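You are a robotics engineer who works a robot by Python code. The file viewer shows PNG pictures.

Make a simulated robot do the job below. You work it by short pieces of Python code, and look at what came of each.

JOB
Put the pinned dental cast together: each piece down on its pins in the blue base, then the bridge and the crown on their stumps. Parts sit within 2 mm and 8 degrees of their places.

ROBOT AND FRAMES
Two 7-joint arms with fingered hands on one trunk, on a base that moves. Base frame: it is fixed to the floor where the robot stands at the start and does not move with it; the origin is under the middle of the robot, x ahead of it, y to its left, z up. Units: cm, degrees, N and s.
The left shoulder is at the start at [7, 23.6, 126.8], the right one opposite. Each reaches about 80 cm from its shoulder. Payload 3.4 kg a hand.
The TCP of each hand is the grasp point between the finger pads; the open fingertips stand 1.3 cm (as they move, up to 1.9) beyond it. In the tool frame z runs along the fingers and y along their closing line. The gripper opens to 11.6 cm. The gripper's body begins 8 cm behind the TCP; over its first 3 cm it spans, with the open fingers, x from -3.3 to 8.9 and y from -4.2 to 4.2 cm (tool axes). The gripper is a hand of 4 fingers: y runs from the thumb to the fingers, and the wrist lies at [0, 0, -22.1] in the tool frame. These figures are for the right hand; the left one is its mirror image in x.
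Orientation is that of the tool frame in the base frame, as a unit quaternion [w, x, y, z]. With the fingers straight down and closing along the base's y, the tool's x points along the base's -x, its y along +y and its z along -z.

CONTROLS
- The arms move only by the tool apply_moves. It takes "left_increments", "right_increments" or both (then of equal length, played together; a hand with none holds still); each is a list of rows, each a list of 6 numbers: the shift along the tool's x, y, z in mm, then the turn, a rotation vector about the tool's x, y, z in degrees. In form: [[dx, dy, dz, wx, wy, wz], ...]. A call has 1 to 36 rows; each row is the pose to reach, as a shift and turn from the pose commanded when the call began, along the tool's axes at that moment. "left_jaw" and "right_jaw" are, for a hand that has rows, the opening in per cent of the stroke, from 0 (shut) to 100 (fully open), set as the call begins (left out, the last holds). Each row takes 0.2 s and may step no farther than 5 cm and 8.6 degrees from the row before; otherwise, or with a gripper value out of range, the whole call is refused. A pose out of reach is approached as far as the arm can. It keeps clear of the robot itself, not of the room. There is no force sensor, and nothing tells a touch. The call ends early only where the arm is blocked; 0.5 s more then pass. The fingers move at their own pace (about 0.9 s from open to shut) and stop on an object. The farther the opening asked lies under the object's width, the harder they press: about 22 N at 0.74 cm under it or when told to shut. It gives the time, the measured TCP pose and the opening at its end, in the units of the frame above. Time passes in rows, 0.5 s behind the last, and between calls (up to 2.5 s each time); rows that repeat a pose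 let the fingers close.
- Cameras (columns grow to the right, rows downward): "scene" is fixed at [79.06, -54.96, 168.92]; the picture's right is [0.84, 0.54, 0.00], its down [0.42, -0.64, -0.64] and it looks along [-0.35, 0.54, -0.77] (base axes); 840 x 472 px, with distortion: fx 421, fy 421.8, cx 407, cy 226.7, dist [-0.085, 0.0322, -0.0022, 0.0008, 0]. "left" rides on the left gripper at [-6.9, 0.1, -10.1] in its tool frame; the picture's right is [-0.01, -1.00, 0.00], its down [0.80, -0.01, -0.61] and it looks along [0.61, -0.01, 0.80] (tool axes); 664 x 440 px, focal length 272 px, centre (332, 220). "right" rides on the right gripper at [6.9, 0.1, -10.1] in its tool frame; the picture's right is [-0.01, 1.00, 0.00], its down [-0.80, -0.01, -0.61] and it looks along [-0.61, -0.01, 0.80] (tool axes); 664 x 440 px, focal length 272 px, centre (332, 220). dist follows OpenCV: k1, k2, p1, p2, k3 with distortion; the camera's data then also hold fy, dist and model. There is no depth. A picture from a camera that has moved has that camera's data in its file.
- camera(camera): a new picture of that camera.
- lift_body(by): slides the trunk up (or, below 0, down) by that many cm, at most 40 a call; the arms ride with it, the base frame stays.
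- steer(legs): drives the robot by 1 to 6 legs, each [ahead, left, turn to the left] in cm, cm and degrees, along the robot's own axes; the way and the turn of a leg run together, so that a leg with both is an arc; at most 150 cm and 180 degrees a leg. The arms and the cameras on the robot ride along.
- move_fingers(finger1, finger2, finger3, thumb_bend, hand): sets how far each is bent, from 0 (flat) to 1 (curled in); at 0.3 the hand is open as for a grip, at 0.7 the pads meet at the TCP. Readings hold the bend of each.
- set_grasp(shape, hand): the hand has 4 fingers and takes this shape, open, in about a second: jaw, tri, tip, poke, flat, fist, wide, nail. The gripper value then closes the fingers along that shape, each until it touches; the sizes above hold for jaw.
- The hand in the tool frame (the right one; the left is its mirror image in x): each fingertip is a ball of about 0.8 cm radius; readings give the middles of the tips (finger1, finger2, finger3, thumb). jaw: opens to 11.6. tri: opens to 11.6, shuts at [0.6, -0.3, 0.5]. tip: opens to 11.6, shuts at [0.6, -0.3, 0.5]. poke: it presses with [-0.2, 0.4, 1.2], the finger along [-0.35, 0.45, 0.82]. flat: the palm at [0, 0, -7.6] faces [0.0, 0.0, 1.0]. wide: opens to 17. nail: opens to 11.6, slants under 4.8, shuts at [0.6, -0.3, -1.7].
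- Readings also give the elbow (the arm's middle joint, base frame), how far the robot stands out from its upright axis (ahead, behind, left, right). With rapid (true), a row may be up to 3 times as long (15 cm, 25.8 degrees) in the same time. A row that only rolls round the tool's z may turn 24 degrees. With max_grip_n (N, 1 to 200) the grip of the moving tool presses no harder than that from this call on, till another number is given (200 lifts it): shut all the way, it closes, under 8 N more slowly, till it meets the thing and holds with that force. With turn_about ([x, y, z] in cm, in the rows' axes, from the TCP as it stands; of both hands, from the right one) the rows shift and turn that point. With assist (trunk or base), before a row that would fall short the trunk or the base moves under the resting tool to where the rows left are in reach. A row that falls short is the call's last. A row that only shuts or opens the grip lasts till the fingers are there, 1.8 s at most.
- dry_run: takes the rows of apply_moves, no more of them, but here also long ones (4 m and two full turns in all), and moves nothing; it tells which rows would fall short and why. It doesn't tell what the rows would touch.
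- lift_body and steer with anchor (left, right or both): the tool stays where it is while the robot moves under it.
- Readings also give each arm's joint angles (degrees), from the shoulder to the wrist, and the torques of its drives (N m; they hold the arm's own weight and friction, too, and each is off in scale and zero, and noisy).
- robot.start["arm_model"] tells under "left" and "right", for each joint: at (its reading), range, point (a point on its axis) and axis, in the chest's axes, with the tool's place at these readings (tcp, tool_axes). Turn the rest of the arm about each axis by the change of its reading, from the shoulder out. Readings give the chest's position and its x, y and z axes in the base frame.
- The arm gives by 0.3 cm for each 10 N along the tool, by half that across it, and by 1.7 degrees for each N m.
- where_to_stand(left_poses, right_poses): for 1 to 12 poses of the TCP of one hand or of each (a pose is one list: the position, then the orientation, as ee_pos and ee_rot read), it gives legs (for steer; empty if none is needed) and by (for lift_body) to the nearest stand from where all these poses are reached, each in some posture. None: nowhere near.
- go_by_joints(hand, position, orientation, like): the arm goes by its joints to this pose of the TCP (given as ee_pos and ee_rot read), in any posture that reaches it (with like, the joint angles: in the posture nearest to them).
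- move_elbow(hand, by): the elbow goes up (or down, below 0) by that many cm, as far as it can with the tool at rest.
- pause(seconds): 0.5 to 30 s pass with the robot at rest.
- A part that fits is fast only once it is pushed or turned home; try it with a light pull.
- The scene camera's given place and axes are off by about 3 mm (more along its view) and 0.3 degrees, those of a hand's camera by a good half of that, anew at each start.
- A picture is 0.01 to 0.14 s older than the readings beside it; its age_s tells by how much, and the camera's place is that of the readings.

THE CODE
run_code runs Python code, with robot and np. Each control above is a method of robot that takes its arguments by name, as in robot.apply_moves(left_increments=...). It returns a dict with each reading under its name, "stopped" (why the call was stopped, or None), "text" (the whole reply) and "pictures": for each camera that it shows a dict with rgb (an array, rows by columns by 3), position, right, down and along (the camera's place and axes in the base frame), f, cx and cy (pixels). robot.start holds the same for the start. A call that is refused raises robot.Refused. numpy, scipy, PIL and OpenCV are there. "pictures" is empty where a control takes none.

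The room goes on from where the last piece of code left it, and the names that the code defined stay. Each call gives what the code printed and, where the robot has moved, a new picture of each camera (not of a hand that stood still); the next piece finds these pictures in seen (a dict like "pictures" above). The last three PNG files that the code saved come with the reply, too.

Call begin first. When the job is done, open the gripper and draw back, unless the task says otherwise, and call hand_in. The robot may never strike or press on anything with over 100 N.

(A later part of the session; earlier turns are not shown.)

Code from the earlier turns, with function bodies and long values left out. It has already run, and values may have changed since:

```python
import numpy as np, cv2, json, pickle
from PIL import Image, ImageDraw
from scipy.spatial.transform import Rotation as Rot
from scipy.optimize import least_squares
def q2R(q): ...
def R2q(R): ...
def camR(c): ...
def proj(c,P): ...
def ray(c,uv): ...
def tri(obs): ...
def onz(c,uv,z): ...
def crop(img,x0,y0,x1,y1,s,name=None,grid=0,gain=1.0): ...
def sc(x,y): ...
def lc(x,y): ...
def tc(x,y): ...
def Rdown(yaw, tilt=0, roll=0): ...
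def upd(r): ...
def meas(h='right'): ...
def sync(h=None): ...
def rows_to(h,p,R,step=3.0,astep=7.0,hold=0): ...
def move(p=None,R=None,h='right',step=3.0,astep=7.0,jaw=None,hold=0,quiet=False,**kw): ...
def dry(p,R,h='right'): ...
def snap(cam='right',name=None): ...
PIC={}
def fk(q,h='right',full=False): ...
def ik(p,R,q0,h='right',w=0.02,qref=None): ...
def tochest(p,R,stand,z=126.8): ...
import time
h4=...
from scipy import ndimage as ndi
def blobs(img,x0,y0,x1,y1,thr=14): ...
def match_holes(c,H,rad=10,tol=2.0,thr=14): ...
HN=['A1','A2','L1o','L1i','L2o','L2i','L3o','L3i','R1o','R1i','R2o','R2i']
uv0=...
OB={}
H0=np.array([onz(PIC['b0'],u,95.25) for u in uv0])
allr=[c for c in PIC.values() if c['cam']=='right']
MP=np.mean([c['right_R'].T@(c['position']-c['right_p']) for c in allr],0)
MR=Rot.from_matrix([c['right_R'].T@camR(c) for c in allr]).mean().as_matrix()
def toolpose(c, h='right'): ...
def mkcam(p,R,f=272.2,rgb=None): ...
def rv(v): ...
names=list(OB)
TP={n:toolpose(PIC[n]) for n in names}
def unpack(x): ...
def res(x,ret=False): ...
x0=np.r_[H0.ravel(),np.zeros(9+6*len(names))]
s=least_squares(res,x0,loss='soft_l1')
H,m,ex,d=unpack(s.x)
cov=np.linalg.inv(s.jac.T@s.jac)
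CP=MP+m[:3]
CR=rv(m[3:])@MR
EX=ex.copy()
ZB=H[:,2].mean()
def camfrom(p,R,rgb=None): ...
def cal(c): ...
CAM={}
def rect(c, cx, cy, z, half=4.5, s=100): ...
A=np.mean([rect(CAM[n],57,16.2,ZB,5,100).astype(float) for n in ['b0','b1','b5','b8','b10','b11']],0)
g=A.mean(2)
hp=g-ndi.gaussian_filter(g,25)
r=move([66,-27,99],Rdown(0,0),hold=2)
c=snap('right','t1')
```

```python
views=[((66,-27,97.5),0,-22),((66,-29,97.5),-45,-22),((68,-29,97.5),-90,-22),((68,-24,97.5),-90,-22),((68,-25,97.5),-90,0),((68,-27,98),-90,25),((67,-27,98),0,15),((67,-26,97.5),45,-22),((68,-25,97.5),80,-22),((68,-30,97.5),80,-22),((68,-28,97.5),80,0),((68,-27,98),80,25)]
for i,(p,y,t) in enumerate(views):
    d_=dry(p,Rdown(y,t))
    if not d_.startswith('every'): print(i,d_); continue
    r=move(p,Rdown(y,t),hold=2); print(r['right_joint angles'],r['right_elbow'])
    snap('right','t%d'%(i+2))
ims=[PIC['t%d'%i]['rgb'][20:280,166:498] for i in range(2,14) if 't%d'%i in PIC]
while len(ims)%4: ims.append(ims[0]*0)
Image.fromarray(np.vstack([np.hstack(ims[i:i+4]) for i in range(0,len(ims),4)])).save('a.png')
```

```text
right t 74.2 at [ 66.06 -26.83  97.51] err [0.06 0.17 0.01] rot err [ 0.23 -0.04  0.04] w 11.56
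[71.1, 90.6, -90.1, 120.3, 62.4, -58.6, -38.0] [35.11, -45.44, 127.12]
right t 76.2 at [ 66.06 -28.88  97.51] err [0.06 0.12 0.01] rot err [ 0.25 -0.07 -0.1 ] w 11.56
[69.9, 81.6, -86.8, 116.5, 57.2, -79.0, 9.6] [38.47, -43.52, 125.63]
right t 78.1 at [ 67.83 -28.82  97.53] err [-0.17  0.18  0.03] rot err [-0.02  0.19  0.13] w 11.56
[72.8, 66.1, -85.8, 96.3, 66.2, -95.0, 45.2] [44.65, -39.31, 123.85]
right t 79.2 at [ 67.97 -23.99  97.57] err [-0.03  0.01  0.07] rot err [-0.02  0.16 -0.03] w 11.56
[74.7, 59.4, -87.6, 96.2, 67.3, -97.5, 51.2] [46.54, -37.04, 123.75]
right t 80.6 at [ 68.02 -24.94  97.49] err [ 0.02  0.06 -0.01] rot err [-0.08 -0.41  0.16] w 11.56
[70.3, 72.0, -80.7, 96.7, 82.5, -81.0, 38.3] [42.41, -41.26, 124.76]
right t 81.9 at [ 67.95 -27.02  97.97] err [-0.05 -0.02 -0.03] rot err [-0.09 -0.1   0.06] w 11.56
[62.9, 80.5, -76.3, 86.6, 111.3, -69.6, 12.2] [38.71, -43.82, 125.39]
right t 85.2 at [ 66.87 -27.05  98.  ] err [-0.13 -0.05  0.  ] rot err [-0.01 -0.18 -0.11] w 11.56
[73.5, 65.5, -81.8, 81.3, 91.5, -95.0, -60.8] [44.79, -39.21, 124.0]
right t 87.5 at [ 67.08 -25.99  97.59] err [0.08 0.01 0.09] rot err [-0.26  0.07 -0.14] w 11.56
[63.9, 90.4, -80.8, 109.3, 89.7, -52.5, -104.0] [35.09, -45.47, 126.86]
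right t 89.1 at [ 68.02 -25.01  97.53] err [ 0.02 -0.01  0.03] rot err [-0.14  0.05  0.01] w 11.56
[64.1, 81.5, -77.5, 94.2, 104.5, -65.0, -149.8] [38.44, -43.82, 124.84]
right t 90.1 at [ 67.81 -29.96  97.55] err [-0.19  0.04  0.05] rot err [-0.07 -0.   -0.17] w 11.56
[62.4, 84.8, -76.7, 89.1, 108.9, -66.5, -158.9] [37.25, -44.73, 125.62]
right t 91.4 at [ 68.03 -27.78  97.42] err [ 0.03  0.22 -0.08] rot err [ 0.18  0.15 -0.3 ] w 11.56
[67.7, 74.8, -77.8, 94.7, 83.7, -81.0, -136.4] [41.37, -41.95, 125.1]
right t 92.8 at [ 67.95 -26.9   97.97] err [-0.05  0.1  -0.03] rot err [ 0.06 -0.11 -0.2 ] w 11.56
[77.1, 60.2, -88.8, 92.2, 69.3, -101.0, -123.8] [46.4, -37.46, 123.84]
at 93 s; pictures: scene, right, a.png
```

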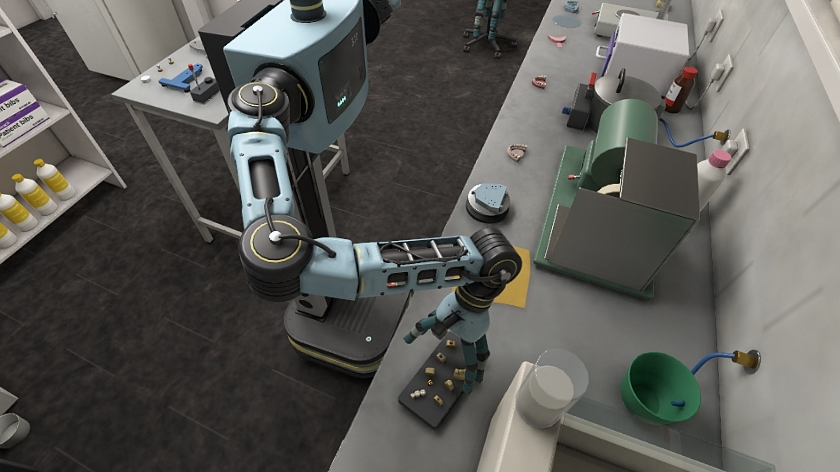

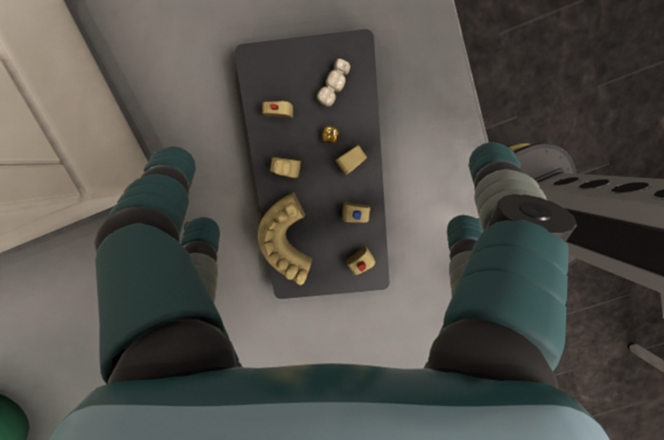

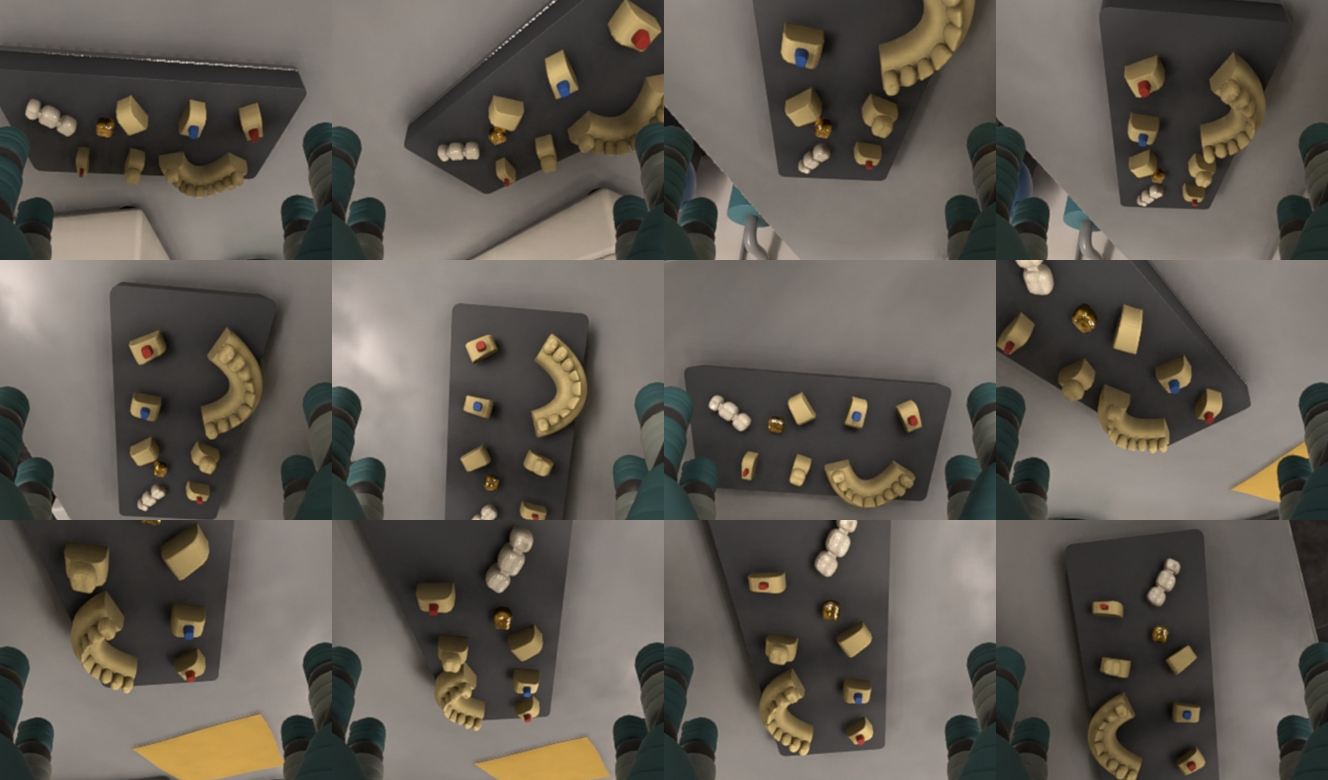

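```python
for i in range(1,14): CAM['t%d'%i]=cal(PIC['t%d'%i])
crop(PIC['t4']['rgb'],260,20,420,205,6,'a.png',grid=10,gain=1.3)
crop(PIC['t10']['rgb'],210,15,390,200,6,'b.png',grid=10,gain=1.3)
crop(PIC['t11']['rgb'],235,15,405,225,5,'c.png',grid=10,gain=1.3)
```

```text
at 93 s; pictures: a.png, b.png, c.png
```

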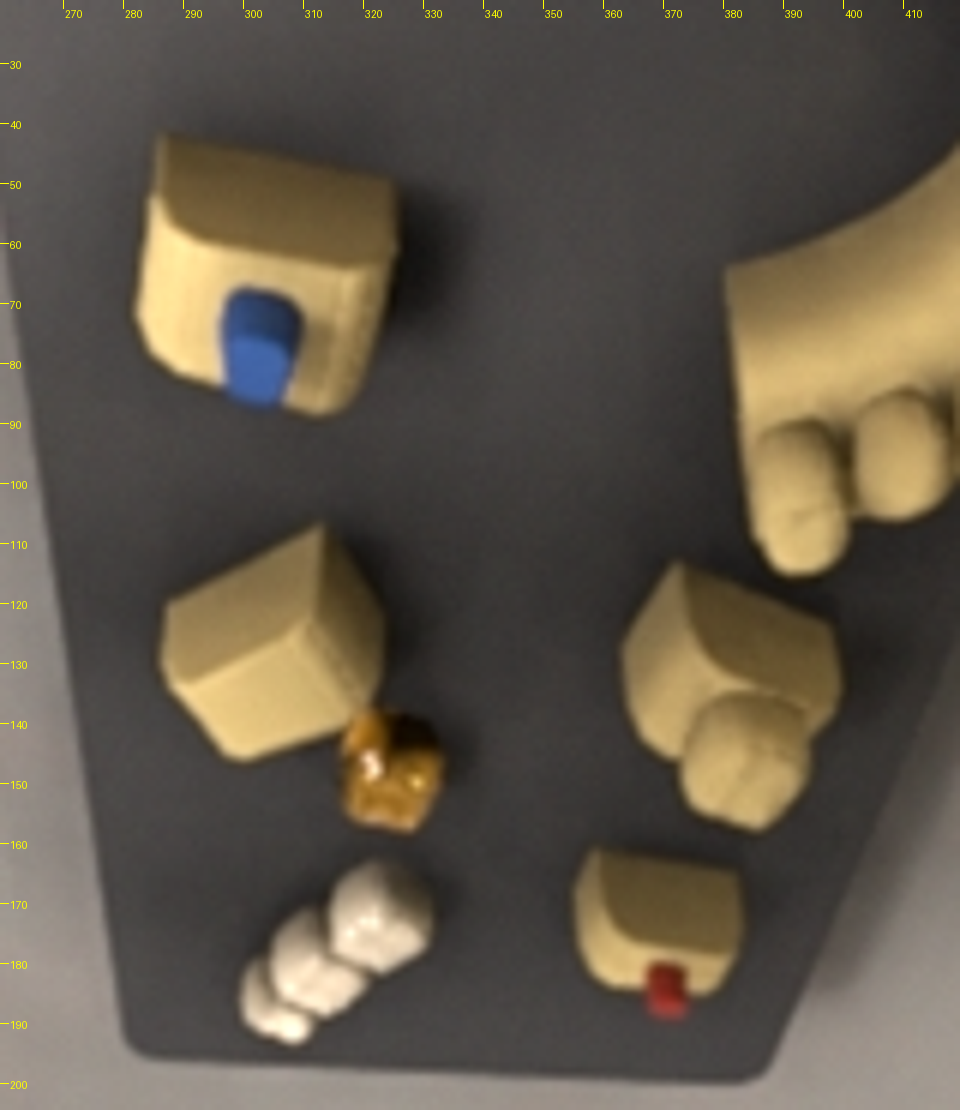

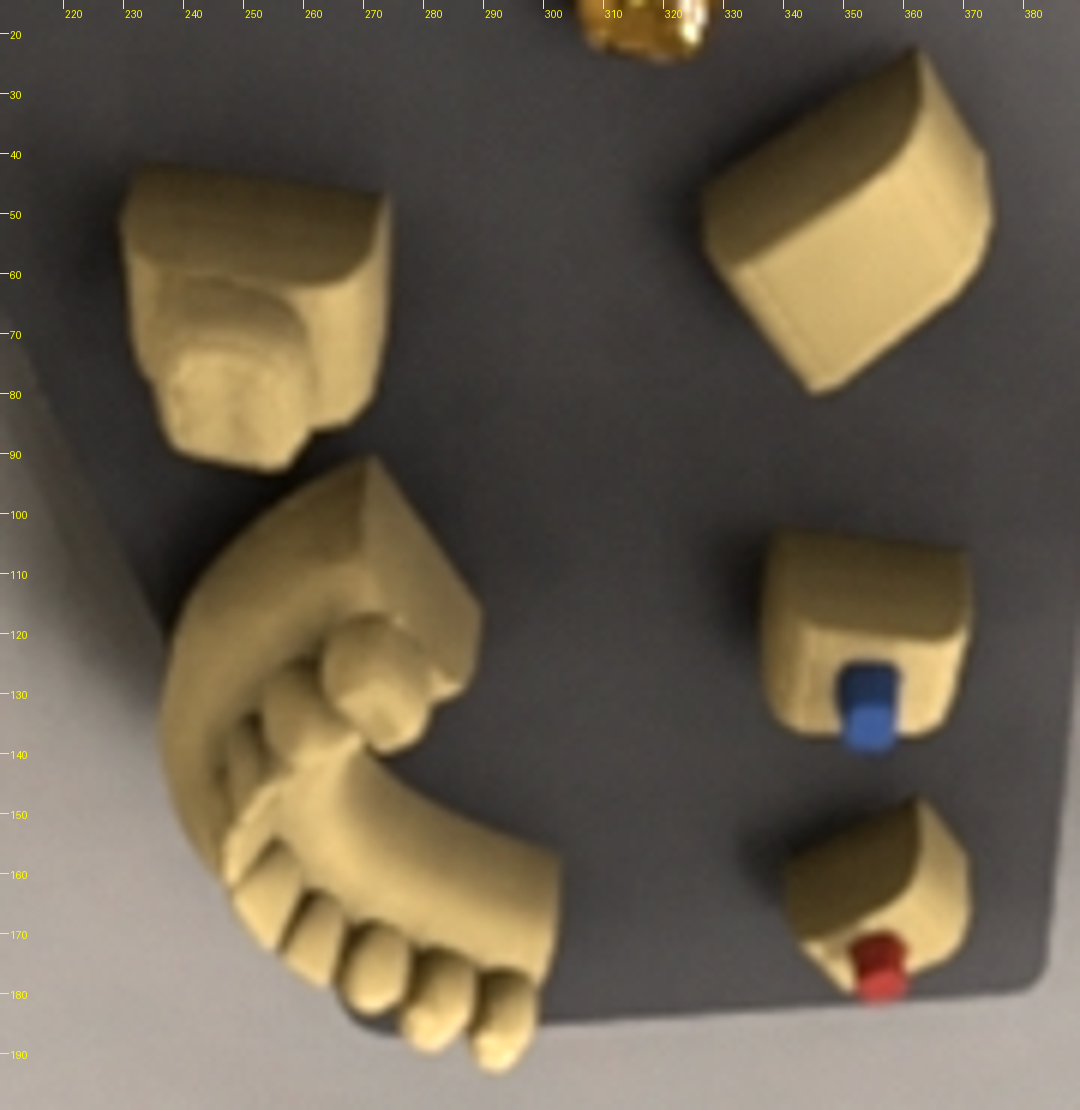

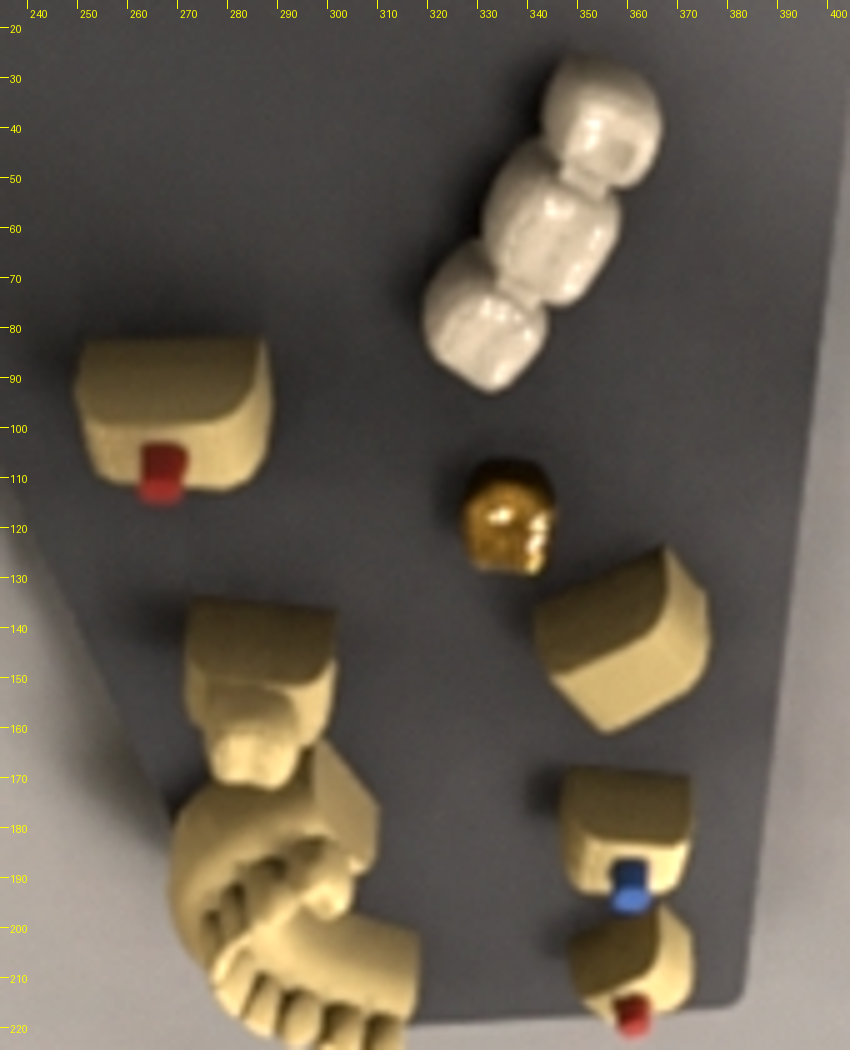

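```python
print('blue top',tri([(CAM['t4'],(301.5,81)),(CAM['t10'],(354.5,135.5)),(CAM['t11'],(361,194.5))]))
print('red n top',tri([(CAM['t4'],(370.5,187)),(CAM['t11'],(266.5,113))]))
print('red m top',tri([(CAM['t10'],(356,178.5)),(CAM['t11'],(361,220)),(CAM['t1'],(409.5,171))]))
# corner seen in two views: narrow red die's -y face bottom corners (t11,t10?), pontic corner
print('pontic corner',tri([(CAM['t10'],(362.3,22)),(CAM['t11'],(367.5,123.5)),(CAM['t1'],(303,138.3))]))
print('blue corner',tri([(CAM['t10'],(370.5,106.3)),(CAM['t11'],(372.3,169.5)),(CAM['t1'],(352.5,142.5))]))
print('blue corner2',tri([(CAM['t4'],(286,41.5)),(CAM['t1'],(365.8,145.5))]))
ZT=90.9
ims=[rect(CAM[n],69,-27,ZT+0.0,8.5,60)[200:820] for n in ['t7','t13']]
Image.fromarray(np.vstack(ims)).save('a.png')
```

```text
blue top (array([ 66.74 , -25.312,  93.709]), [0.56, 0.86, 0.6])
red n top (array([ 70.381, -32.475,  93.727]), [0.25, 0.34])
red m top (array([ 67.044, -21.879,  93.644]), [0.2, 0.66, 0.77])
pontic corner (array([ 65.852, -28.831,  90.924]), [6.8, 3.19, 1.34])
blue corner (array([ 65.822, -25.419,  91.808]), [0.94, 0.62, 0.17])
blue corner2 (array([ 66.003, -24.58 ,  91.998]), [1.5, 0.88])
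at 93 s; pictures: a.png
```

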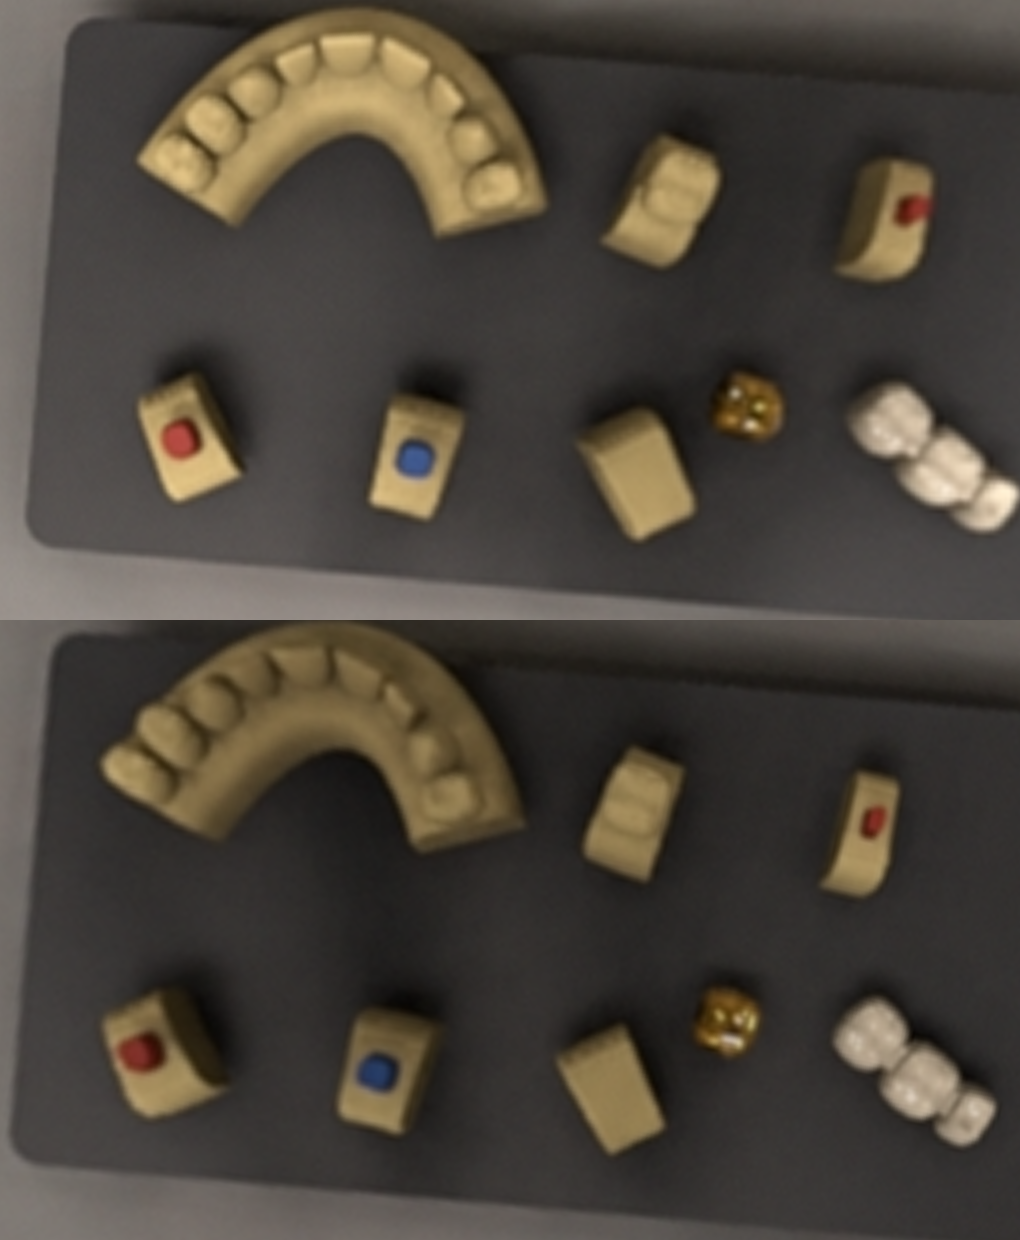

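```python
h5=r'''
from scipy.spatial import ConvexHull
def bt(j,i): return np.array([62-(i+.5)/100,21.2-(j+.5)/100])
# corners: inner-a, outer-a, outer-b, inner-b
FP={'L3':[bt(254,336),bt(88,373),bt(122,476),bt(275,425)],
    'L2':[bt(277,429),bt(125,481),bt(172,582),bt(314,506)],
    'L1':[bt(316,510),bt(175,587),bt(220,654),bt(347,554)],
    'R2':[bt(656,267),bt(827,248),bt(831,353),bt(662,353)],
    'R1':[bt(662,358),bt(831,358),bt(816,478),bt(655,450)]}
def contour(img,x0,y0,x1,y1,lo=14,chan=None):
    x0=max(0,int(x0));y0=max(0,int(y0));x1=min(664,int(x1));y1=min(440,int(y1))
    a=img.astype(float); ch=ndi.gaussian_filter((a[...,0]+a[...,1])/2-a[...,2],0.6) if chan is None else chan
    mk=np.zeros(ch.shape,np.uint8); mk[y0:y1,x0:x1]=ch[y0:y1,x0:x1]>lo
    cs,_=cv2.findContours(mk,cv2.RETR_LIST,cv2.CHAIN_APPROX_NONE)
    sm=ndi.gaussian_filter((ch>lo).astype(float),1.5); gy,gx=np.gradient(sm); out=[]
    t=np.linspace(-4,4,33)
    for cc in cs:
        if len(cc)<15: continue
        for x,y in cc[:,0]:
            if x<=x0+1 or y<=y0+1 or x>=x1-2 or y>=y1-2: continue
            n=-np.array([gx[y,x],gy[y,x]]); l=np.linalg.norm(n)
            if l<0.1: continue
            n/=l; pr=ndi.map_coordinates(ch,[y+t*n[1],x+t*n[0]],order=1)
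            g=-np.gradient(pr); k=g[4:-4].argmax()+4; w=np.clip(g-0.5*g[k],0,None); lab,_=ndi.label(w>0); w=w*(lab==lab[k])
            if w.sum()<=0: continue
            tt=(w*t).sum()/w.sum(); out.append([x+tt*n[0],y+tt*n[1],n[0],n[1]])
    return np.array(out).reshape(-1,4)
def sdhull(uv,pts):
    eq=ConvexHull(uv).equations
    D=pts[:,:2]@eq[:,:2].T+eq[:,2]
    return D.max(1),eq[D.argmax(1),:2]
def diepts(k,prof,Hd):
    # points of the die in its own frame (origin: middle of the footprint, axes of the base frame)
    f=np.array(FP[k]); f=f-f.mean(0); P=[]
    for fr,a,b in zip([0,.35,.65,.87,1.],prof[:5],prof[5:]):
        for i,o in((f[0],f[1]),(f[3],f[2])):
            u=(o-i)/np.linalg.norm(o-i); P+=[np.r_[i+u*a,fr*Hd],np.r_[o-u*b,fr*Hd]]
    return np.array(P)
def Rz(a): return Rot.from_euler('z',a,degrees=True).as_matrix()
'''
open('h5.py','w').write(h5); exec(h5)
def outdir(k):
    f=np.array(FP[k]); v=f[1]+f[2]-f[0]-f[3]; return np.degrees(np.arctan2(v[1],v[0]))
for k in FP: print(k,np.mean(FP[k],0),outdir(k).round(1), 'pins rel', H[HN.index(k+'o')][:2]-np.mean(FP[k],0),H[HN.index(k+'i')][:2]-np.mean(FP[k],0))
ZT=91.9
print([onz(CAM['t7'],u,92.8) for u in [(314,107),(312,166),(310,219),(372,223),(367,271)]])
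def tr(j,i,c): 
    P=np.array([69+8.5-(i+200+.5)/60,-27+8.5-(j+.5)/60,90.9]); return onz(c,proj(c,P)[0],92.6)
INIT={'L3':(tr(190,440,CAM['t7']),25),'R1':(tr(417,457,CAM['t7']),-12),'L2':(tr(612,468,CAM['t13']),26),'R2':(tr(634,195,CAM['t13']),-17),'L1':(tr(862,213,CAM['t13']),-14)}
print(INIT)
```

```text
L3 [57.97  19.347] 105.4 pins rel [-0.162  0.499] [ 0.14  -0.461]
L2 [57.    18.975] 113.5 pins rel [-0.167  0.357] [ 0.162 -0.332]
L1 [56.233 18.55 ] 123.4 pins rel [-0.185  0.281] [ 0.165 -0.264]
R2 [58.943 13.755] -86.8 pins rel [-0.   -0.44] [-0.032  0.44 ]
R1 [57.885 13.785] -94.8 pins rel [-0.047 -0.557] [0.066 0.561]
[array([ 66.922, -21.922,  92.8  ]), array([ 66.713, -25.37 ,  92.8  ]), array([ 66.494, -28.754,  92.8  ]), array([ 70.535, -29.06 ,  92.8  ]), array([ 70.269, -32.411,  92.8  ])]
{'L3': (array([ 66.928, -21.964,  92.6  ]), 25), 'R1': (array([ 66.67 , -25.412,  92.6  ]), -12), 'L2': (array([ 66.46 , -28.732,  92.6  ]), 26), 'R2': (array([ 70.608, -29.066,  92.6  ]), -17), 'L1': (array([ 70.335, -32.531,  92.6  ]), -14)}
at 93 s; pictures: none, as the robot has not moved
```

```python
tv=['t%d'%i for i in range(1,14)]
CT={n:contour(CAM[n]['rgb'],170,2,500,330) for n in tv}
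def fitdies(assign,x0=None,iters=(4,2,1.2)):
    ks=list(assign)
    if x0 is None:
        x0=np.r_[np.concatenate([[*INIT[k][0][:2],INIT[k][1]-outdir(assign[k]),1.2] for k in ks]),91.9,[0,0,.03,.12,.35,0,0,.03,.12,.3],np.zeros(3*len(tv)),0]
    nk=len(ks)
    def model(x):
        pr=x[4*nk+1:4*nk+11]; z=x[4*nk]
        return {k:diepts(assign[k],pr,x[4*i+3])@Rz(x[4*i+2]).T+np.array([x[4*i],x[4*i+1],z]) for i,k in enumerate(ks)}
    x=x0
    for tol in iters:
        M=model(x); sel={}
        for j,n in enumerate(tv):
            dv=x[4*nk+11+3*j:4*nk+14+3*j]
            for k in ks:
                uv=proj(CAM[n],M[k]-dv); sd,nn=sdhull(uv,CT[n])
                ok=(np.abs(sd)<tol)&((nn*CT[n][:,2:]).sum(1)>0.85)
                if ok.sum()>5: sel[n,k]=CT[n][ok]
        def f(x):
            M=model(x); o=[]
            for (n,k),pts in sel.items():
                j=tv.index(n); dv=x[4*nk+11+3*j:4*nk+14+3*j]
                o.append((sdhull(proj(CAM[n],M[k]-dv),pts)[0]-x[-1])/0.3)
            pr=x[4*nk+1:4*nk+11]
            return np.concatenate(o+[x[4*nk+11:-1]/0.012,(pr-np.array([0,0,.03,.12,.35,0,0,.03,.12,.3]))/0.03])
        s=least_squares(f,x,loss='soft_l1',max_nfev=12,x_scale=np.r_[[.1,.1,3,.1]*nk,np.ones(len(x)-4*nk)*.1]); x=s.x
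    return x,model(x),s,sel
t0=time.time()
xa,Ma,sa,sel=fitdies({k:k for k in INIT})
print(time.time()-t0,sa.cost/len(sa.fun),len(sa.fun)); print(xa[:20].reshape(5,4),xa[20],xa[21:31],xa[-1]); print(xa[31:-1].reshape(-1,3))
def overlay(c,sets,box,s=6,gain=1.3,pts=None,dots=None):
    im=crop(c['rgb'],*box,s,gain=gain); dr=ImageDraw.Draw(im); o=np.array([max(0,int(box[0])),max(0,int(box[1]))])
    for P in sets:
        uv=proj(c,P); hv=uv[ConvexHull(uv).vertices]; q=(hv-o+.5)*s; dr.line([tuple(a) for a in np.vstack([q,q[:1]])],fill=(0,255,0))
    if pts is not None:
        for a in (pts[:,:2]-o+.5)*s: dr.ellipse([a[0]-1,a[1]-1,a[0]+1,a[1]+1],fill=(255,0,255))
    if dots is not None:
        for a in (proj(c,dots)-o+.5)*s: dr.ellipse([a[0]-2,a[1]-2,a[0]+2,a[1]+2],fill=(255,0,0))
    return im
j=tv.index('t11'); overlay(CAM['t11'],[v-xa[31+3*j:34+3*j] for v in Ma.values()],(235,65,405,225),pts=CT['t11']).save('a.png')
```

```text
24.51999521255493 0.67433059217198 4626
[[  67.     -21.934  -85.203    1.257]
 [  66.72   -25.339   79.764    1.249]
 [  66.412  -28.785  -87.82     1.322]
 [  70.649  -29.109   69.515    1.339]
 [  70.314  -32.566 -141.831    1.363]] 91.97146051836135 [-0.012 -0.03   0.004  0.107  0.27  -0.045 -0.    -0.012  0.055  0.413] 0.007950775061412887
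[[ 0.019 -0.123 -0.016]
 [-0.002 -0.034 -0.06 ]
 [-0.137 -0.023  0.112]
 [-0.015  0.008  0.074]
 [-0.054  0.113  0.028]
 [-0.067  0.039  0.068]
 [ 0.053  0.015  0.057]
 [ 0.082  0.074 -0.046]
 [ 0.035 -0.045 -0.058]
 [ 0.003  0.027 -0.002]
 [-0.01   0.001 -0.049]
 [-0.003 -0.057  0.061]
 [ 0.015 -0.007 -0.044]]
at 93 s; pictures: a.png
```

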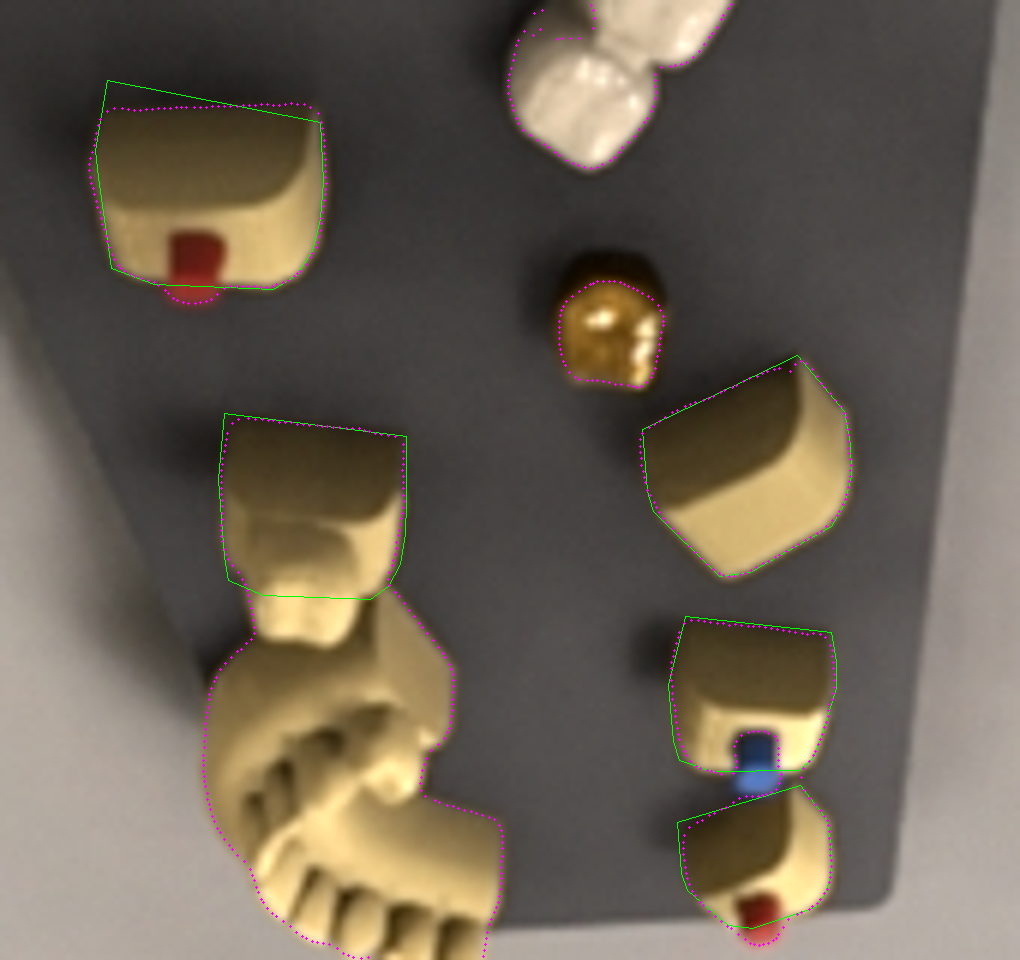

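```python
dvs={n:xa[31+3*j:34+3*j] for j,n in enumerate(tv)}
prof=xa[21:31]
def fit1(name,k,flip):
    x=np.r_[INIT[name][0][:2],INIT[name][1]-outdir(k)+180*flip,1.28]
    def model(x): return diepts(k,prof,x[3])@Rz(x[2]).T+np.array([x[0],x[1],91.97])
    for tol in (4,2.5):
        sel={}
        for n in tv:
            sd,nn=sdhull(proj(CAM[n],model(x)-dvs[n]),CT[n]); ok=(np.abs(sd)<tol)&((nn*CT[n][:,2:]).sum(1)>0.85)
            if ok.sum()>5: sel[n]=CT[n][ok]
        f=lambda x: np.concatenate([sdhull(proj(CAM[n],model(x)-dvs[n]),p)[0]/0.3 for n,p in sel.items()])
        s=least_squares(f,x,loss='soft_l1',max_nfev=15,x_scale=[.1,.1,3,.1]); x=s.x
    return x,s.cost/len(s.fun),np.median(np.abs(s.fun))*.3
for name,ks in [('L1',['L1']),('L2',['L2','L3','R1','R2']),('L3',['L3','L2','R2','R1']),('R1',['R1','R2']),('R2',['R1','R2'])]:
    for k in ks:
        for fl in(0,1):
            x,cst,md=fit1(name,k,fl); print(name,'as',k,'flip',fl,x,round(cst,2),round(md,2))
```

```text
L1 as L1 flip 0 [  70.312  -32.571 -140.863    1.382] 1.49 0.41
L1 as L1 flip 1 [ 70.38  -32.55   44.728   1.304] 1.18 0.39
L2 as L2 flip 0 [ 66.412 -28.784 -87.845   1.324] 0.48 0.21
L2 as L2 flip 1 [ 66.464 -28.764  92.156   1.315] 1.73 0.59
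L2 as L3 flip 0 [ 66.418 -28.777 -79.466   1.29 ] 0.51 0.25
L2 as L3 flip 1 [ 66.471 -28.767 101.061   1.279] 1.43 0.51
L2 as R1 flip 0 [ 66.424 -28.779 121.374   1.253] 0.69 0.26
L2 as R1 flip 1 [ 66.469 -28.771 302.609   1.256] 1.54 0.49
L2 as R2 flip 0 [ 66.428 -28.774 112.614   1.307] 0.92 0.4
L2 as R2 flip 1 [ 66.47  -28.745 294.997   1.279] 1.53 0.51
L3 as L3 flip 0 [ 67.002 -21.93  -85.021   1.286] 1.54 0.43
L3 as L3 flip 1 [ 67.061 -21.917  98.117   1.264] 1.25 0.42
L3 as L2 flip 0 [ 66.999 -21.935 -94.143   1.334] 1.61 0.48
L3 as L2 flip 1 [ 67.055 -21.919  90.49    1.294] 1.23 0.37
L3 as R2 flip 0 [ 67.016 -21.921 106.031   1.272] 1.62 0.48
L3 as R2 flip 1 [ 67.059 -21.905 290.208   1.265] 1.33 0.44
L3 as R1 flip 0 [ 67.014 -21.921 116.731   1.262] 1.6 0.44
L3 as R1 flip 1 [ 67.057 -21.929 300.005   1.229] 1.5 0.49
R1 as R1 flip 0 [ 66.72  -25.337  79.699   1.252] 0.87 0.25
R1 as R1 flip 1 [ 66.747 -25.369 264.136   1.284] 1.48 0.5
R1 as R2 flip 0 [ 66.725 -25.327  71.797   1.291] 1.07 0.45
R1 as R2 flip 1 [ 66.758 -25.333 253.547   1.278] 1.58 0.49
R2 as R1 flip 0 [ 70.664 -29.071  78.97    1.35 ] 1.44 0.43
R2 as R1 flip 1 [ 70.7   -29.105 252.484   1.259] 1.55 0.53
R2 as R2 flip 0 [ 70.652 -29.106  67.718   1.349] 1.49 0.51
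R2 as R2 flip 1 [ 70.697 -29.129 244.789   1.307] 0.86 0.31
at 93 s; pictures: none, as the robot has not moved
```

```python
def wedge(L,wp,wm,Hd,prof):
    P=[]
    for fr,a,b in zip([0,.35,.65,.87,1.],prof[:5],prof[5:]):
        for sg in(-1,1):
            i=np.array([-L/2,sg*wm/2]);o=np.array([L/2,sg*wp/2]);u=(o-i)/np.linalg.norm(o-i)
            P+=[np.r_[i+u*a,fr*Hd],np.r_[o-u*b,fr*Hd]]
    return np.array(P)
ks=list(INIT); nk=5
W0={'L3':1.0,'R1':1.05,'L2':1.0,'R2':.95,'L1':.68}
p0=np.array([0,0,.03,.12,.35]*2)
x=np.r_[np.concatenate([[*xa[4*i:4*i+2],INIT[k][1],W0[k],W0[k],1.3,*p0] for i,k in enumerate(ks)]),91.97,xa[31:-1]]
NP=16
def model(x): return {k:wedge(1.7,x[NP*i+3],x[NP*i+4],x[NP*i+5],x[NP*i+6:NP*i+16])@Rz(x[NP*i+2]).T+np.array([x[NP*i],x[NP*i+1],x[NP*nk]]) for i,k in enumerate(ks)}
for tol in (3,1.5,1.0):
    M=model(x); sel={}
    for j,n in enumerate(tv):
        dv=x[NP*nk+1+3*j:NP*nk+4+3*j]
        for k in ks:
            sd,nn=sdhull(proj(CAM[n],M[k]-dv),CT[n]); ok=(np.abs(sd)<tol)&((nn*CT[n][:,2:]).sum(1)>0.85)
            if ok.sum()>5: sel[n,k]=CT[n][ok]
    def f(x):
        M=model(x); o=[]
        for (n,k),pts in sel.items():
            j=tv.index(n); o.append(sdhull(proj(CAM[n],M[k]-x[NP*nk+1+3*j:NP*nk+4+3*j]),pts)[0]/0.3)
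        return np.concatenate(o+[x[NP*nk+1:]/0.02]+[(x[NP*i+6:NP*i+16]-p0)/0.03 for i in range(nk)])
    s=least_squares(f,x,loss='soft_l1',max_nfev=10,x_scale=np.r_[([.1,.1,3]+[.1]*13)*nk,np.ones(len(x)-NP*nk)*.1]); x=s.x
print(s.cost/len(s.fun),len(s.fun),x[NP*nk])
for i,k in enumerate(ks): print(k,x[NP*i:NP*i+6],x[NP*i+6:NP*i+16])
for k in FP:
    f_=np.array(FP[k]); print(k,'outer',np.linalg.norm(f_[1]-f_[2]).round(2),'inner',np.linalg.norm(f_[0]-f_[3]).round(2))
xb=x; Mb=model(x); dvs={n:x[NP*nk+1+3*j:NP*nk+4+3*j] for j,n in enumerate(tv)}
overlay(CAM['t11'],[v-dvs['t11'] for v in Mb.values()],(235,65,405,225),pts=CT['t11']).save('a.png')
```

```text
0.3013865680952384 5091 91.98346505496586
L3 [ 67.039 -21.924  22.552   0.848   1.05    1.323] [ 0.002  0.015  0.023  0.154  0.374  0.035 -0.005  0.033  0.133  0.369]
R1 [ 66.727 -25.33  -15.566   1.11    0.895   1.315] [ 0.001 -0.009  0.026  0.135  0.352 -0.014  0.003  0.017  0.123  0.378]
L2 [ 66.432 -28.757  25.681   1.125   0.9     1.302] [ 0.007  0.001  0.036  0.125  0.348  0.001 -0.003  0.028  0.118  0.386]
R2 [ 70.684 -29.113 -22.209   0.829   1.048   1.427] [-0.024 -0.003  0.028  0.204  0.462  0.029 -0.017  0.04   0.188  0.354]
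L1 [ 70.374 -32.53  -12.174   0.532   0.726   1.332] [-0.017  0.002  0.027  0.142  0.371 -0.001 -0.021  0.032  0.144  0.368]
L3 outer 1.08 inner 0.91
L2 outer 1.11 inner 0.85
L1 outer 0.81 inner 0.54
R2 outer 1.05 inner 0.86
R1 outer 1.21 inner 0.92
at 93 s; pictures: a.png
```

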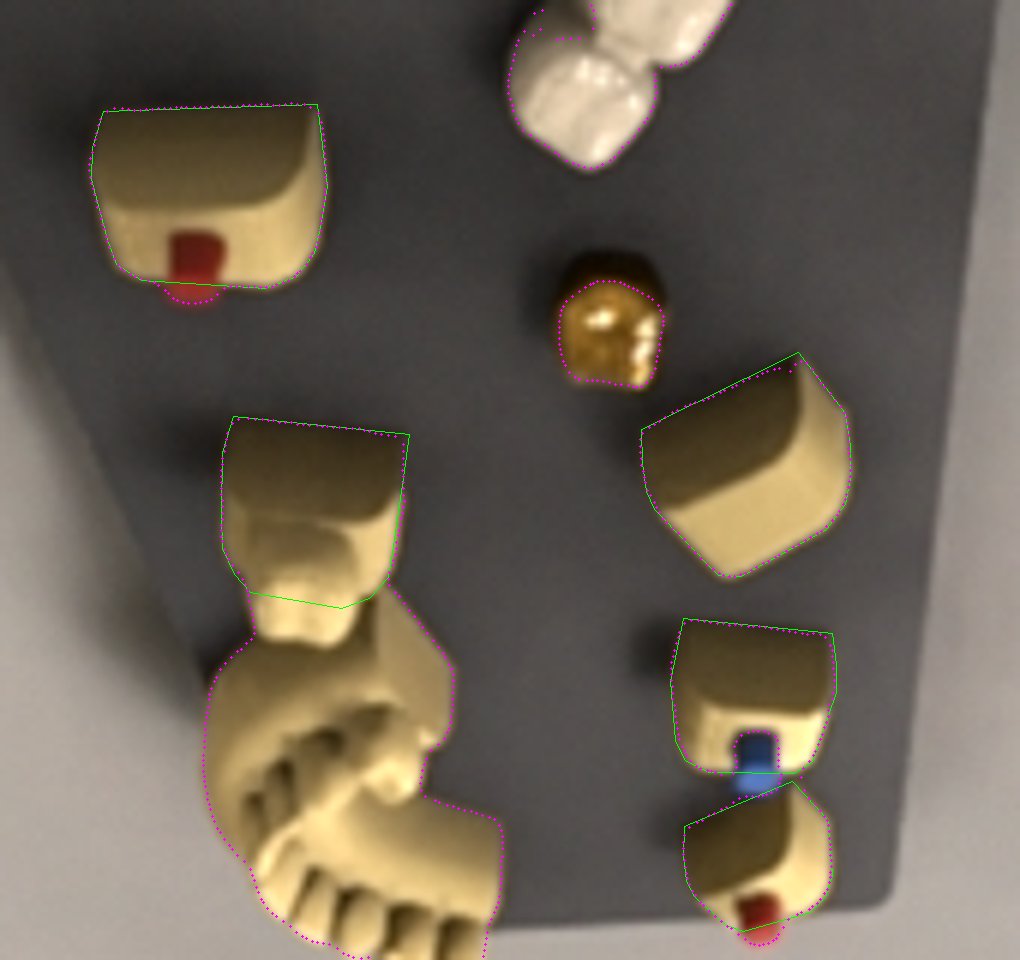

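```python
DIE={k:dict(p=np.r_[xb[NP*i:NP*i+2],xb[NP*nk]],out=xb[NP*i+2]+(180 if xb[NP*i+3]<xb[NP*i+4] else 0)) for i,k in enumerate(ks)}
print(DIE)
move([64,-20,108],Rdown(40,0)); move([60,-5,106],Rdown(10,0))
def planeview(c,X=1.9,s=50):
    cc=camfrom(np.zeros(3),np.eye(3),c['rgb'])
    jj,ii=np.meshgrid(np.arange(16*s),np.arange(11*s))
    P=np.stack([np.full(ii.shape,X),(jj+.5)/s-8,(ii+.5)/s-8],-1).reshape(-1,3)
    uv=proj(cc,P).reshape(11*s,16*s,2).astype(np.float32)
    im=cv2.remap(c['rgb'],uv[...,0],uv[...,1],cv2.INTER_CUBIC).copy()
    im[::s,::5]=(255,255,0); im[::5,::s]=(255,255,0); im[8*s,:]=(255,0,0); im[:,8*s]=(255,0,0)
    return im
out=[planeview(PIC['tip30'])]
for sh in ['jaw','tri']:
    upd(robot.set_grasp(shape=sh,hand='right')); r=move(jaw=20,hold=5,quiet=True); print(sh,r['right_grip_width'],r['right_bend'],r['right_fingertips']); out.append(planeview(snap('right',sh+'20')))
r=upd(robot.move_fingers(finger1=0.62,thumb_bend=0.62,finger2=0.0,finger3=0.0,hand='right')); print(r['right_grip_width'],r['right_bend'],r['right_fingertips']); out.append(planeview(snap('right','mf')))
Image.fromarray(np.vstack([np.hstack(out[:2]),np.hstack(out[2:])])).save('a.png')
```

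```text
{'L3': {'p': array([ 67.039, -21.924,  91.983]), 'out': np.float64(202.5515196665186)}, 'R1': {'p': array([ 66.727, -25.33 ,  91.983]), 'out': np.float64(-15.56615036117604)}, 'L2': {'p': array([ 66.432, -28.757,  91.983]), 'out': np.float64(25.680802662361224)}, 'R2': {'p': array([ 70.684, -29.113,  91.983]), 'out': np.float64(157.7911311794677)}, 'L1': {'p': array([ 70.374, -32.53 ,  91.983]), 'out': np.float64(167.8256363975816)}}
right t 94.7 at [ 63.95 -20.1  108.09] err [-0.05 -0.1   0.09] rot err [-0.11 -0.04 -0.12] w 11.56
right t 96.6 at [ 60.06  -4.88 106.01] err [0.06 0.12 0.01] rot err [-0.12  0.1  -0.13] w 11.56
jaw 2.3 [0.62, 0.62, 0.62, 0.63] [[1.91, 2.03, 0.37], [-1.94, 1.88, 0.39], [-1.95, -1.89, 0.41], [1.96, -1.95, 0.49]]
tri 2.27 [0.62, 0.62, 0.62, 0.62] [[1.91, 1.9, 0.56], [-1.9, 1.85, 0.51], [-1.89, -1.95, 0.46], [1.9, -1.93, 0.53]]
2.4 [0.62, 0.28, 0.28, 0.62] [[1.91, 1.9, 0.56], [-1.96, 6.8, 0.15], [-1.95, -6.8, 0.11], [1.9, -1.93, 0.53]]
at 106 s; pictures: scene, right, a.png
```

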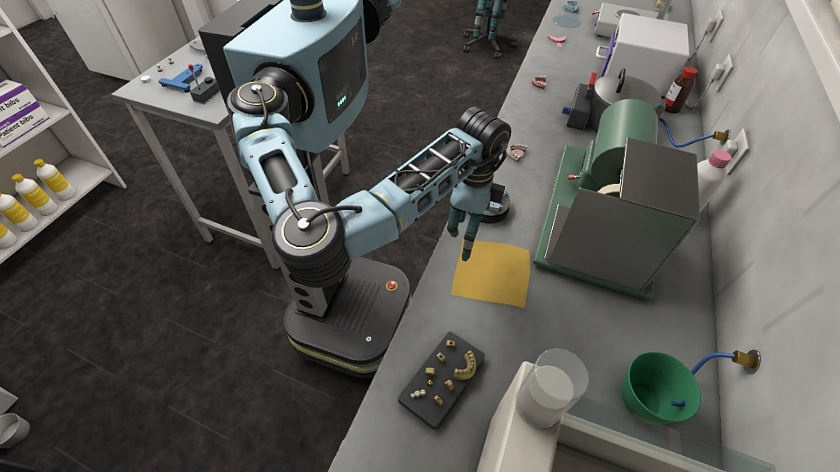

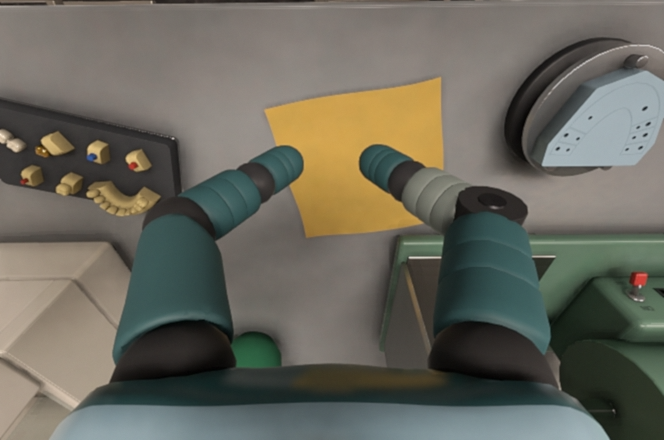

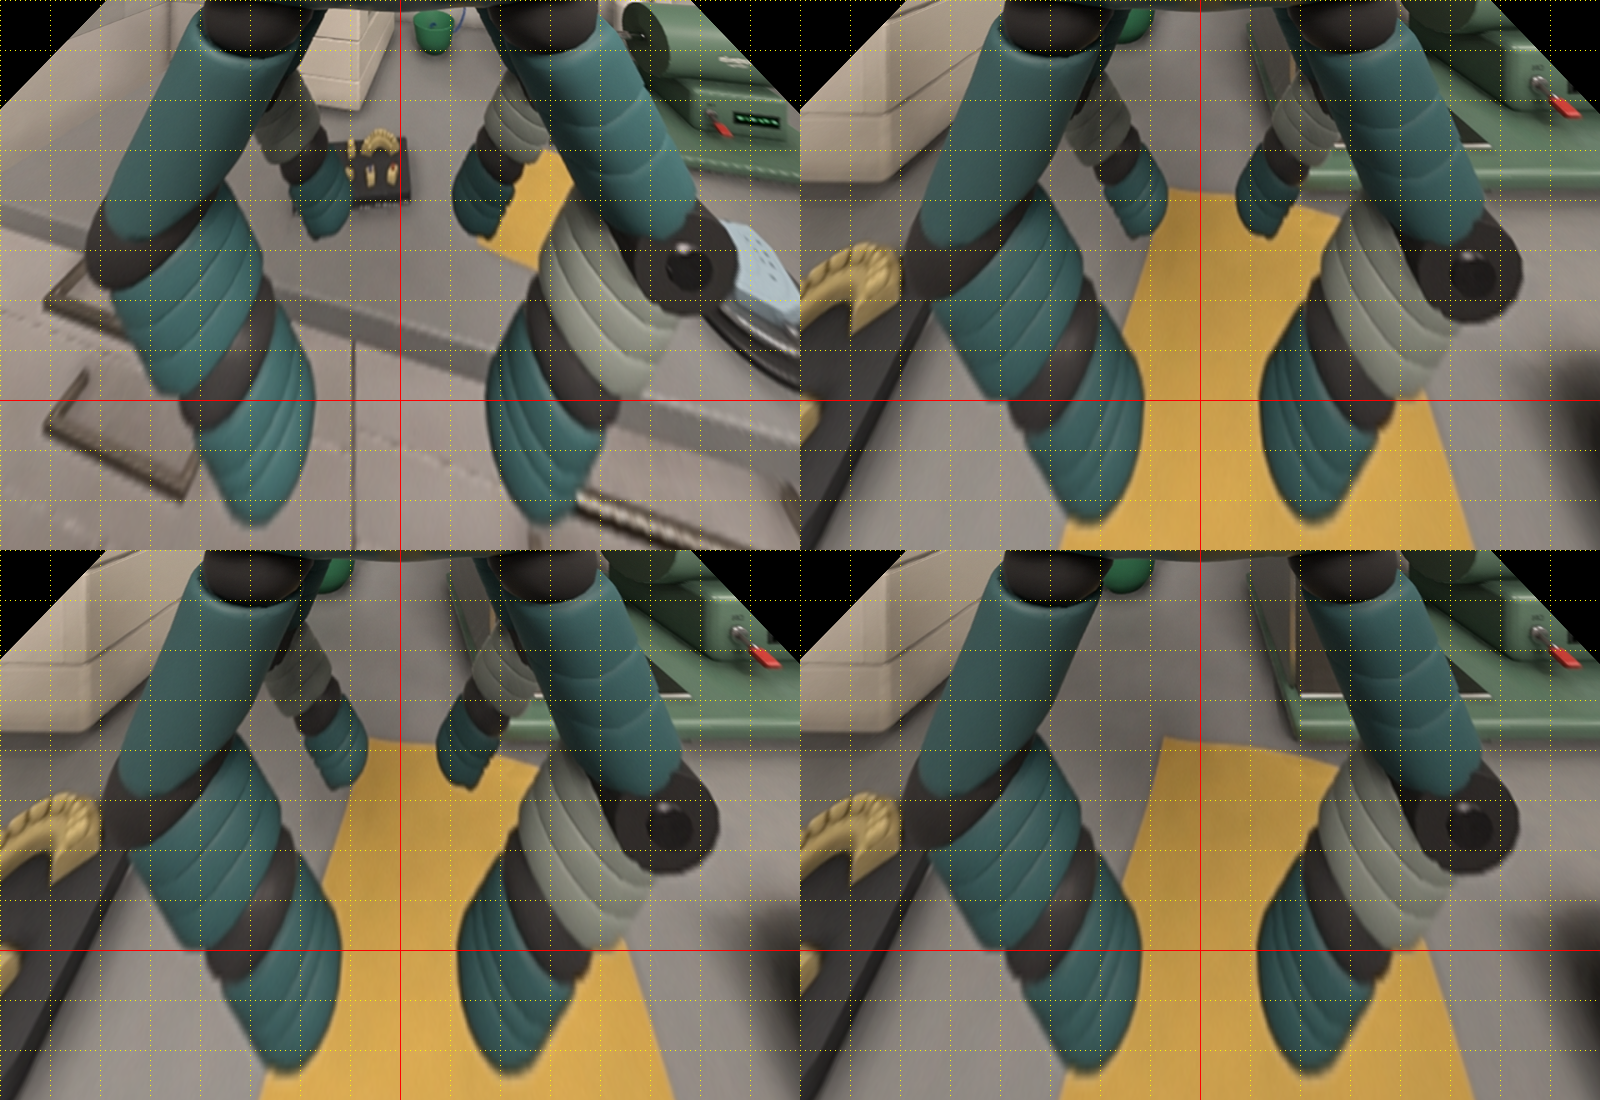

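```python
r=upd(robot.pause(seconds=1.5)); print(r['right_bend'],r['right_fingertips'])
for b in [0.55,0.58,0.6,0.62,0.64,0.66,0.68,0.62]:
    r=upd(robot.move_fingers(finger1=b,thumb_bend=b,finger2=0.0,finger3=0.0,hand='right')); print(b,r['right_grip_width'],r['right_bend'],r['right_fingertips'])
stand=(13.7,2.1,13.6)
for tilt in(-22,-12):
  for k in DIE:
    sg=1 if k[0]=='L' else -1
    yt=(DIE[k]['out']-90*sg+180)%360-180; yb=(outdir(k)-90*sg+180)%360-180
    o=[]
    for P,y in((DIE[k]['p']+[0,0,.9],yt),(np.r_[np.mean(FP[k],0),ZB+.9],yb)):
        R=Rdown(y,tilt); q,e,mm=ik(*tochest(P-R@[1.9,0,.5],R,stand,127.3),np.array([70,60,-80,90,80,-70,-y]))
        o+=[round(y),q.round(0),round(e,2)]
    print(tilt,k,*o)
```

```text
[0.62, 0.02, 0.04, 0.62] [[1.91, 1.9, 0.56], [-1.84, 9.09, -1.07], [-1.93, -8.85, -0.94], [1.9, -1.93, 0.53]]
0.55 4.37 [0.55, 0.01, 0.01, 0.55] [[1.92, 2.91, 0.52], [-1.99, 9.08, -1.06], [-1.93, -9.12, -1.06], [1.93, -2.98, 0.53]]
0.58 3.94 [0.57, 0.01, 0.01, 0.57] [[1.9, 2.84, 0.5], [-1.99, 9.08, -1.06], [-1.93, -9.12, -1.06], [1.94, -2.71, 0.54]]
0.6 3.06 [0.6, 0.01, 0.01, 0.6] [[1.91, 2.3, 0.48], [-1.99, 9.08, -1.06], [-1.93, -9.12, -1.06], [1.87, -2.3, 0.56]]
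0.62 2.5 [0.62, 0.01, 0.01, 0.62] [[1.91, 2.0, 0.54], [-1.99, 9.08, -1.06], [-1.93, -9.12, -1.06], [1.91, -2.01, 0.54]]
0.64 1.86 [0.64, 0.01, 0.01, 0.64] [[1.86, 1.71, 0.51], [-1.99, 9.08, -1.06], [-1.93, -9.12, -1.06], [1.96, -1.7, 0.55]]
0.66 1.3 [0.66, 0.01, 0.01, 0.66] [[1.96, 1.39, 0.45], [-1.99, 9.08, -1.06], [-1.93, -9.12, -1.06], [1.88, -1.38, 0.49]]
0.68 0.75 [0.68, 0.01, 0.01, 0.68] [[1.95, 1.11, 0.47], [-1.99, 9.08, -1.06], [-1.93, -9.12, -1.06], [1.84, -1.05, 0.54]]
0.62 2.44 [0.62, 0.01, 0.01, 0.62] [[1.91, 1.95, 0.54], [-1.99, 9.08, -1.06], [-1.93, -9.12, -1.06], [1.92, -1.93, 0.48]]
-22 L3 113 [  39.   64.  -45.   88.   90.  -84. -172.] 1.23 15 [ 80.   5. -96.  87.  58. -80.  -6.] 0.0
-22 R1 74 [  29.   77.  -42.   95.   95.  -64. -142.] 0.0 -5 [  86.   11. -102.   95.   63.  -83.   17.] 0.0
-22 L2 -64 [ 62.  73. -81. 104.  57. -84.  24.] 0.0 24 [ 79.   8. -95.  91.  57. -78. -12.] 0.0
-22 R2 -112 [ 78.  57. -96.  75.  75. -91.  56.] 0.0 3 [  83.   14. -100.   95.   60.  -81.    7.] 0.0
-22 L1 78 [  33.   71.  -39.   75.   97.  -74. -162.] 0.0 33 [ 77.  11. -94.  95.  57. -76. -22.] 0.0
-12 L3 113 [  60.   68.  -73.   92.   91.  -77. -168.] 0.0 15 [ 81.   3. -95.  77.  70. -80. -15.] 0.0
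-12 R1 74 [  51.   75.  -65.   96.   87.  -69. -133.] 0.0 -5 [ 84.  12. -99.  89.  73. -81.   8.] 0.0
-12 L2 -64 [ 60.  75. -76.  99.  68. -79.  15.] 0.0 24 [ 80.   5. -95.  81.  70. -79. -21.] 0.0
-12 R2 -112 [ 72.  64. -87.  79.  77. -85.  53.] 0.0 3 [ 83.  13. -97.  88.  72. -80.  -2.] 0.0
-12 L1 78 [  51.   72.  -61.   78.   92.  -73. -153.] 0.0 33 [ 80.   7. -94.  84.  70. -78. -30.] 0.0
at 114 s; pictures: scene
```

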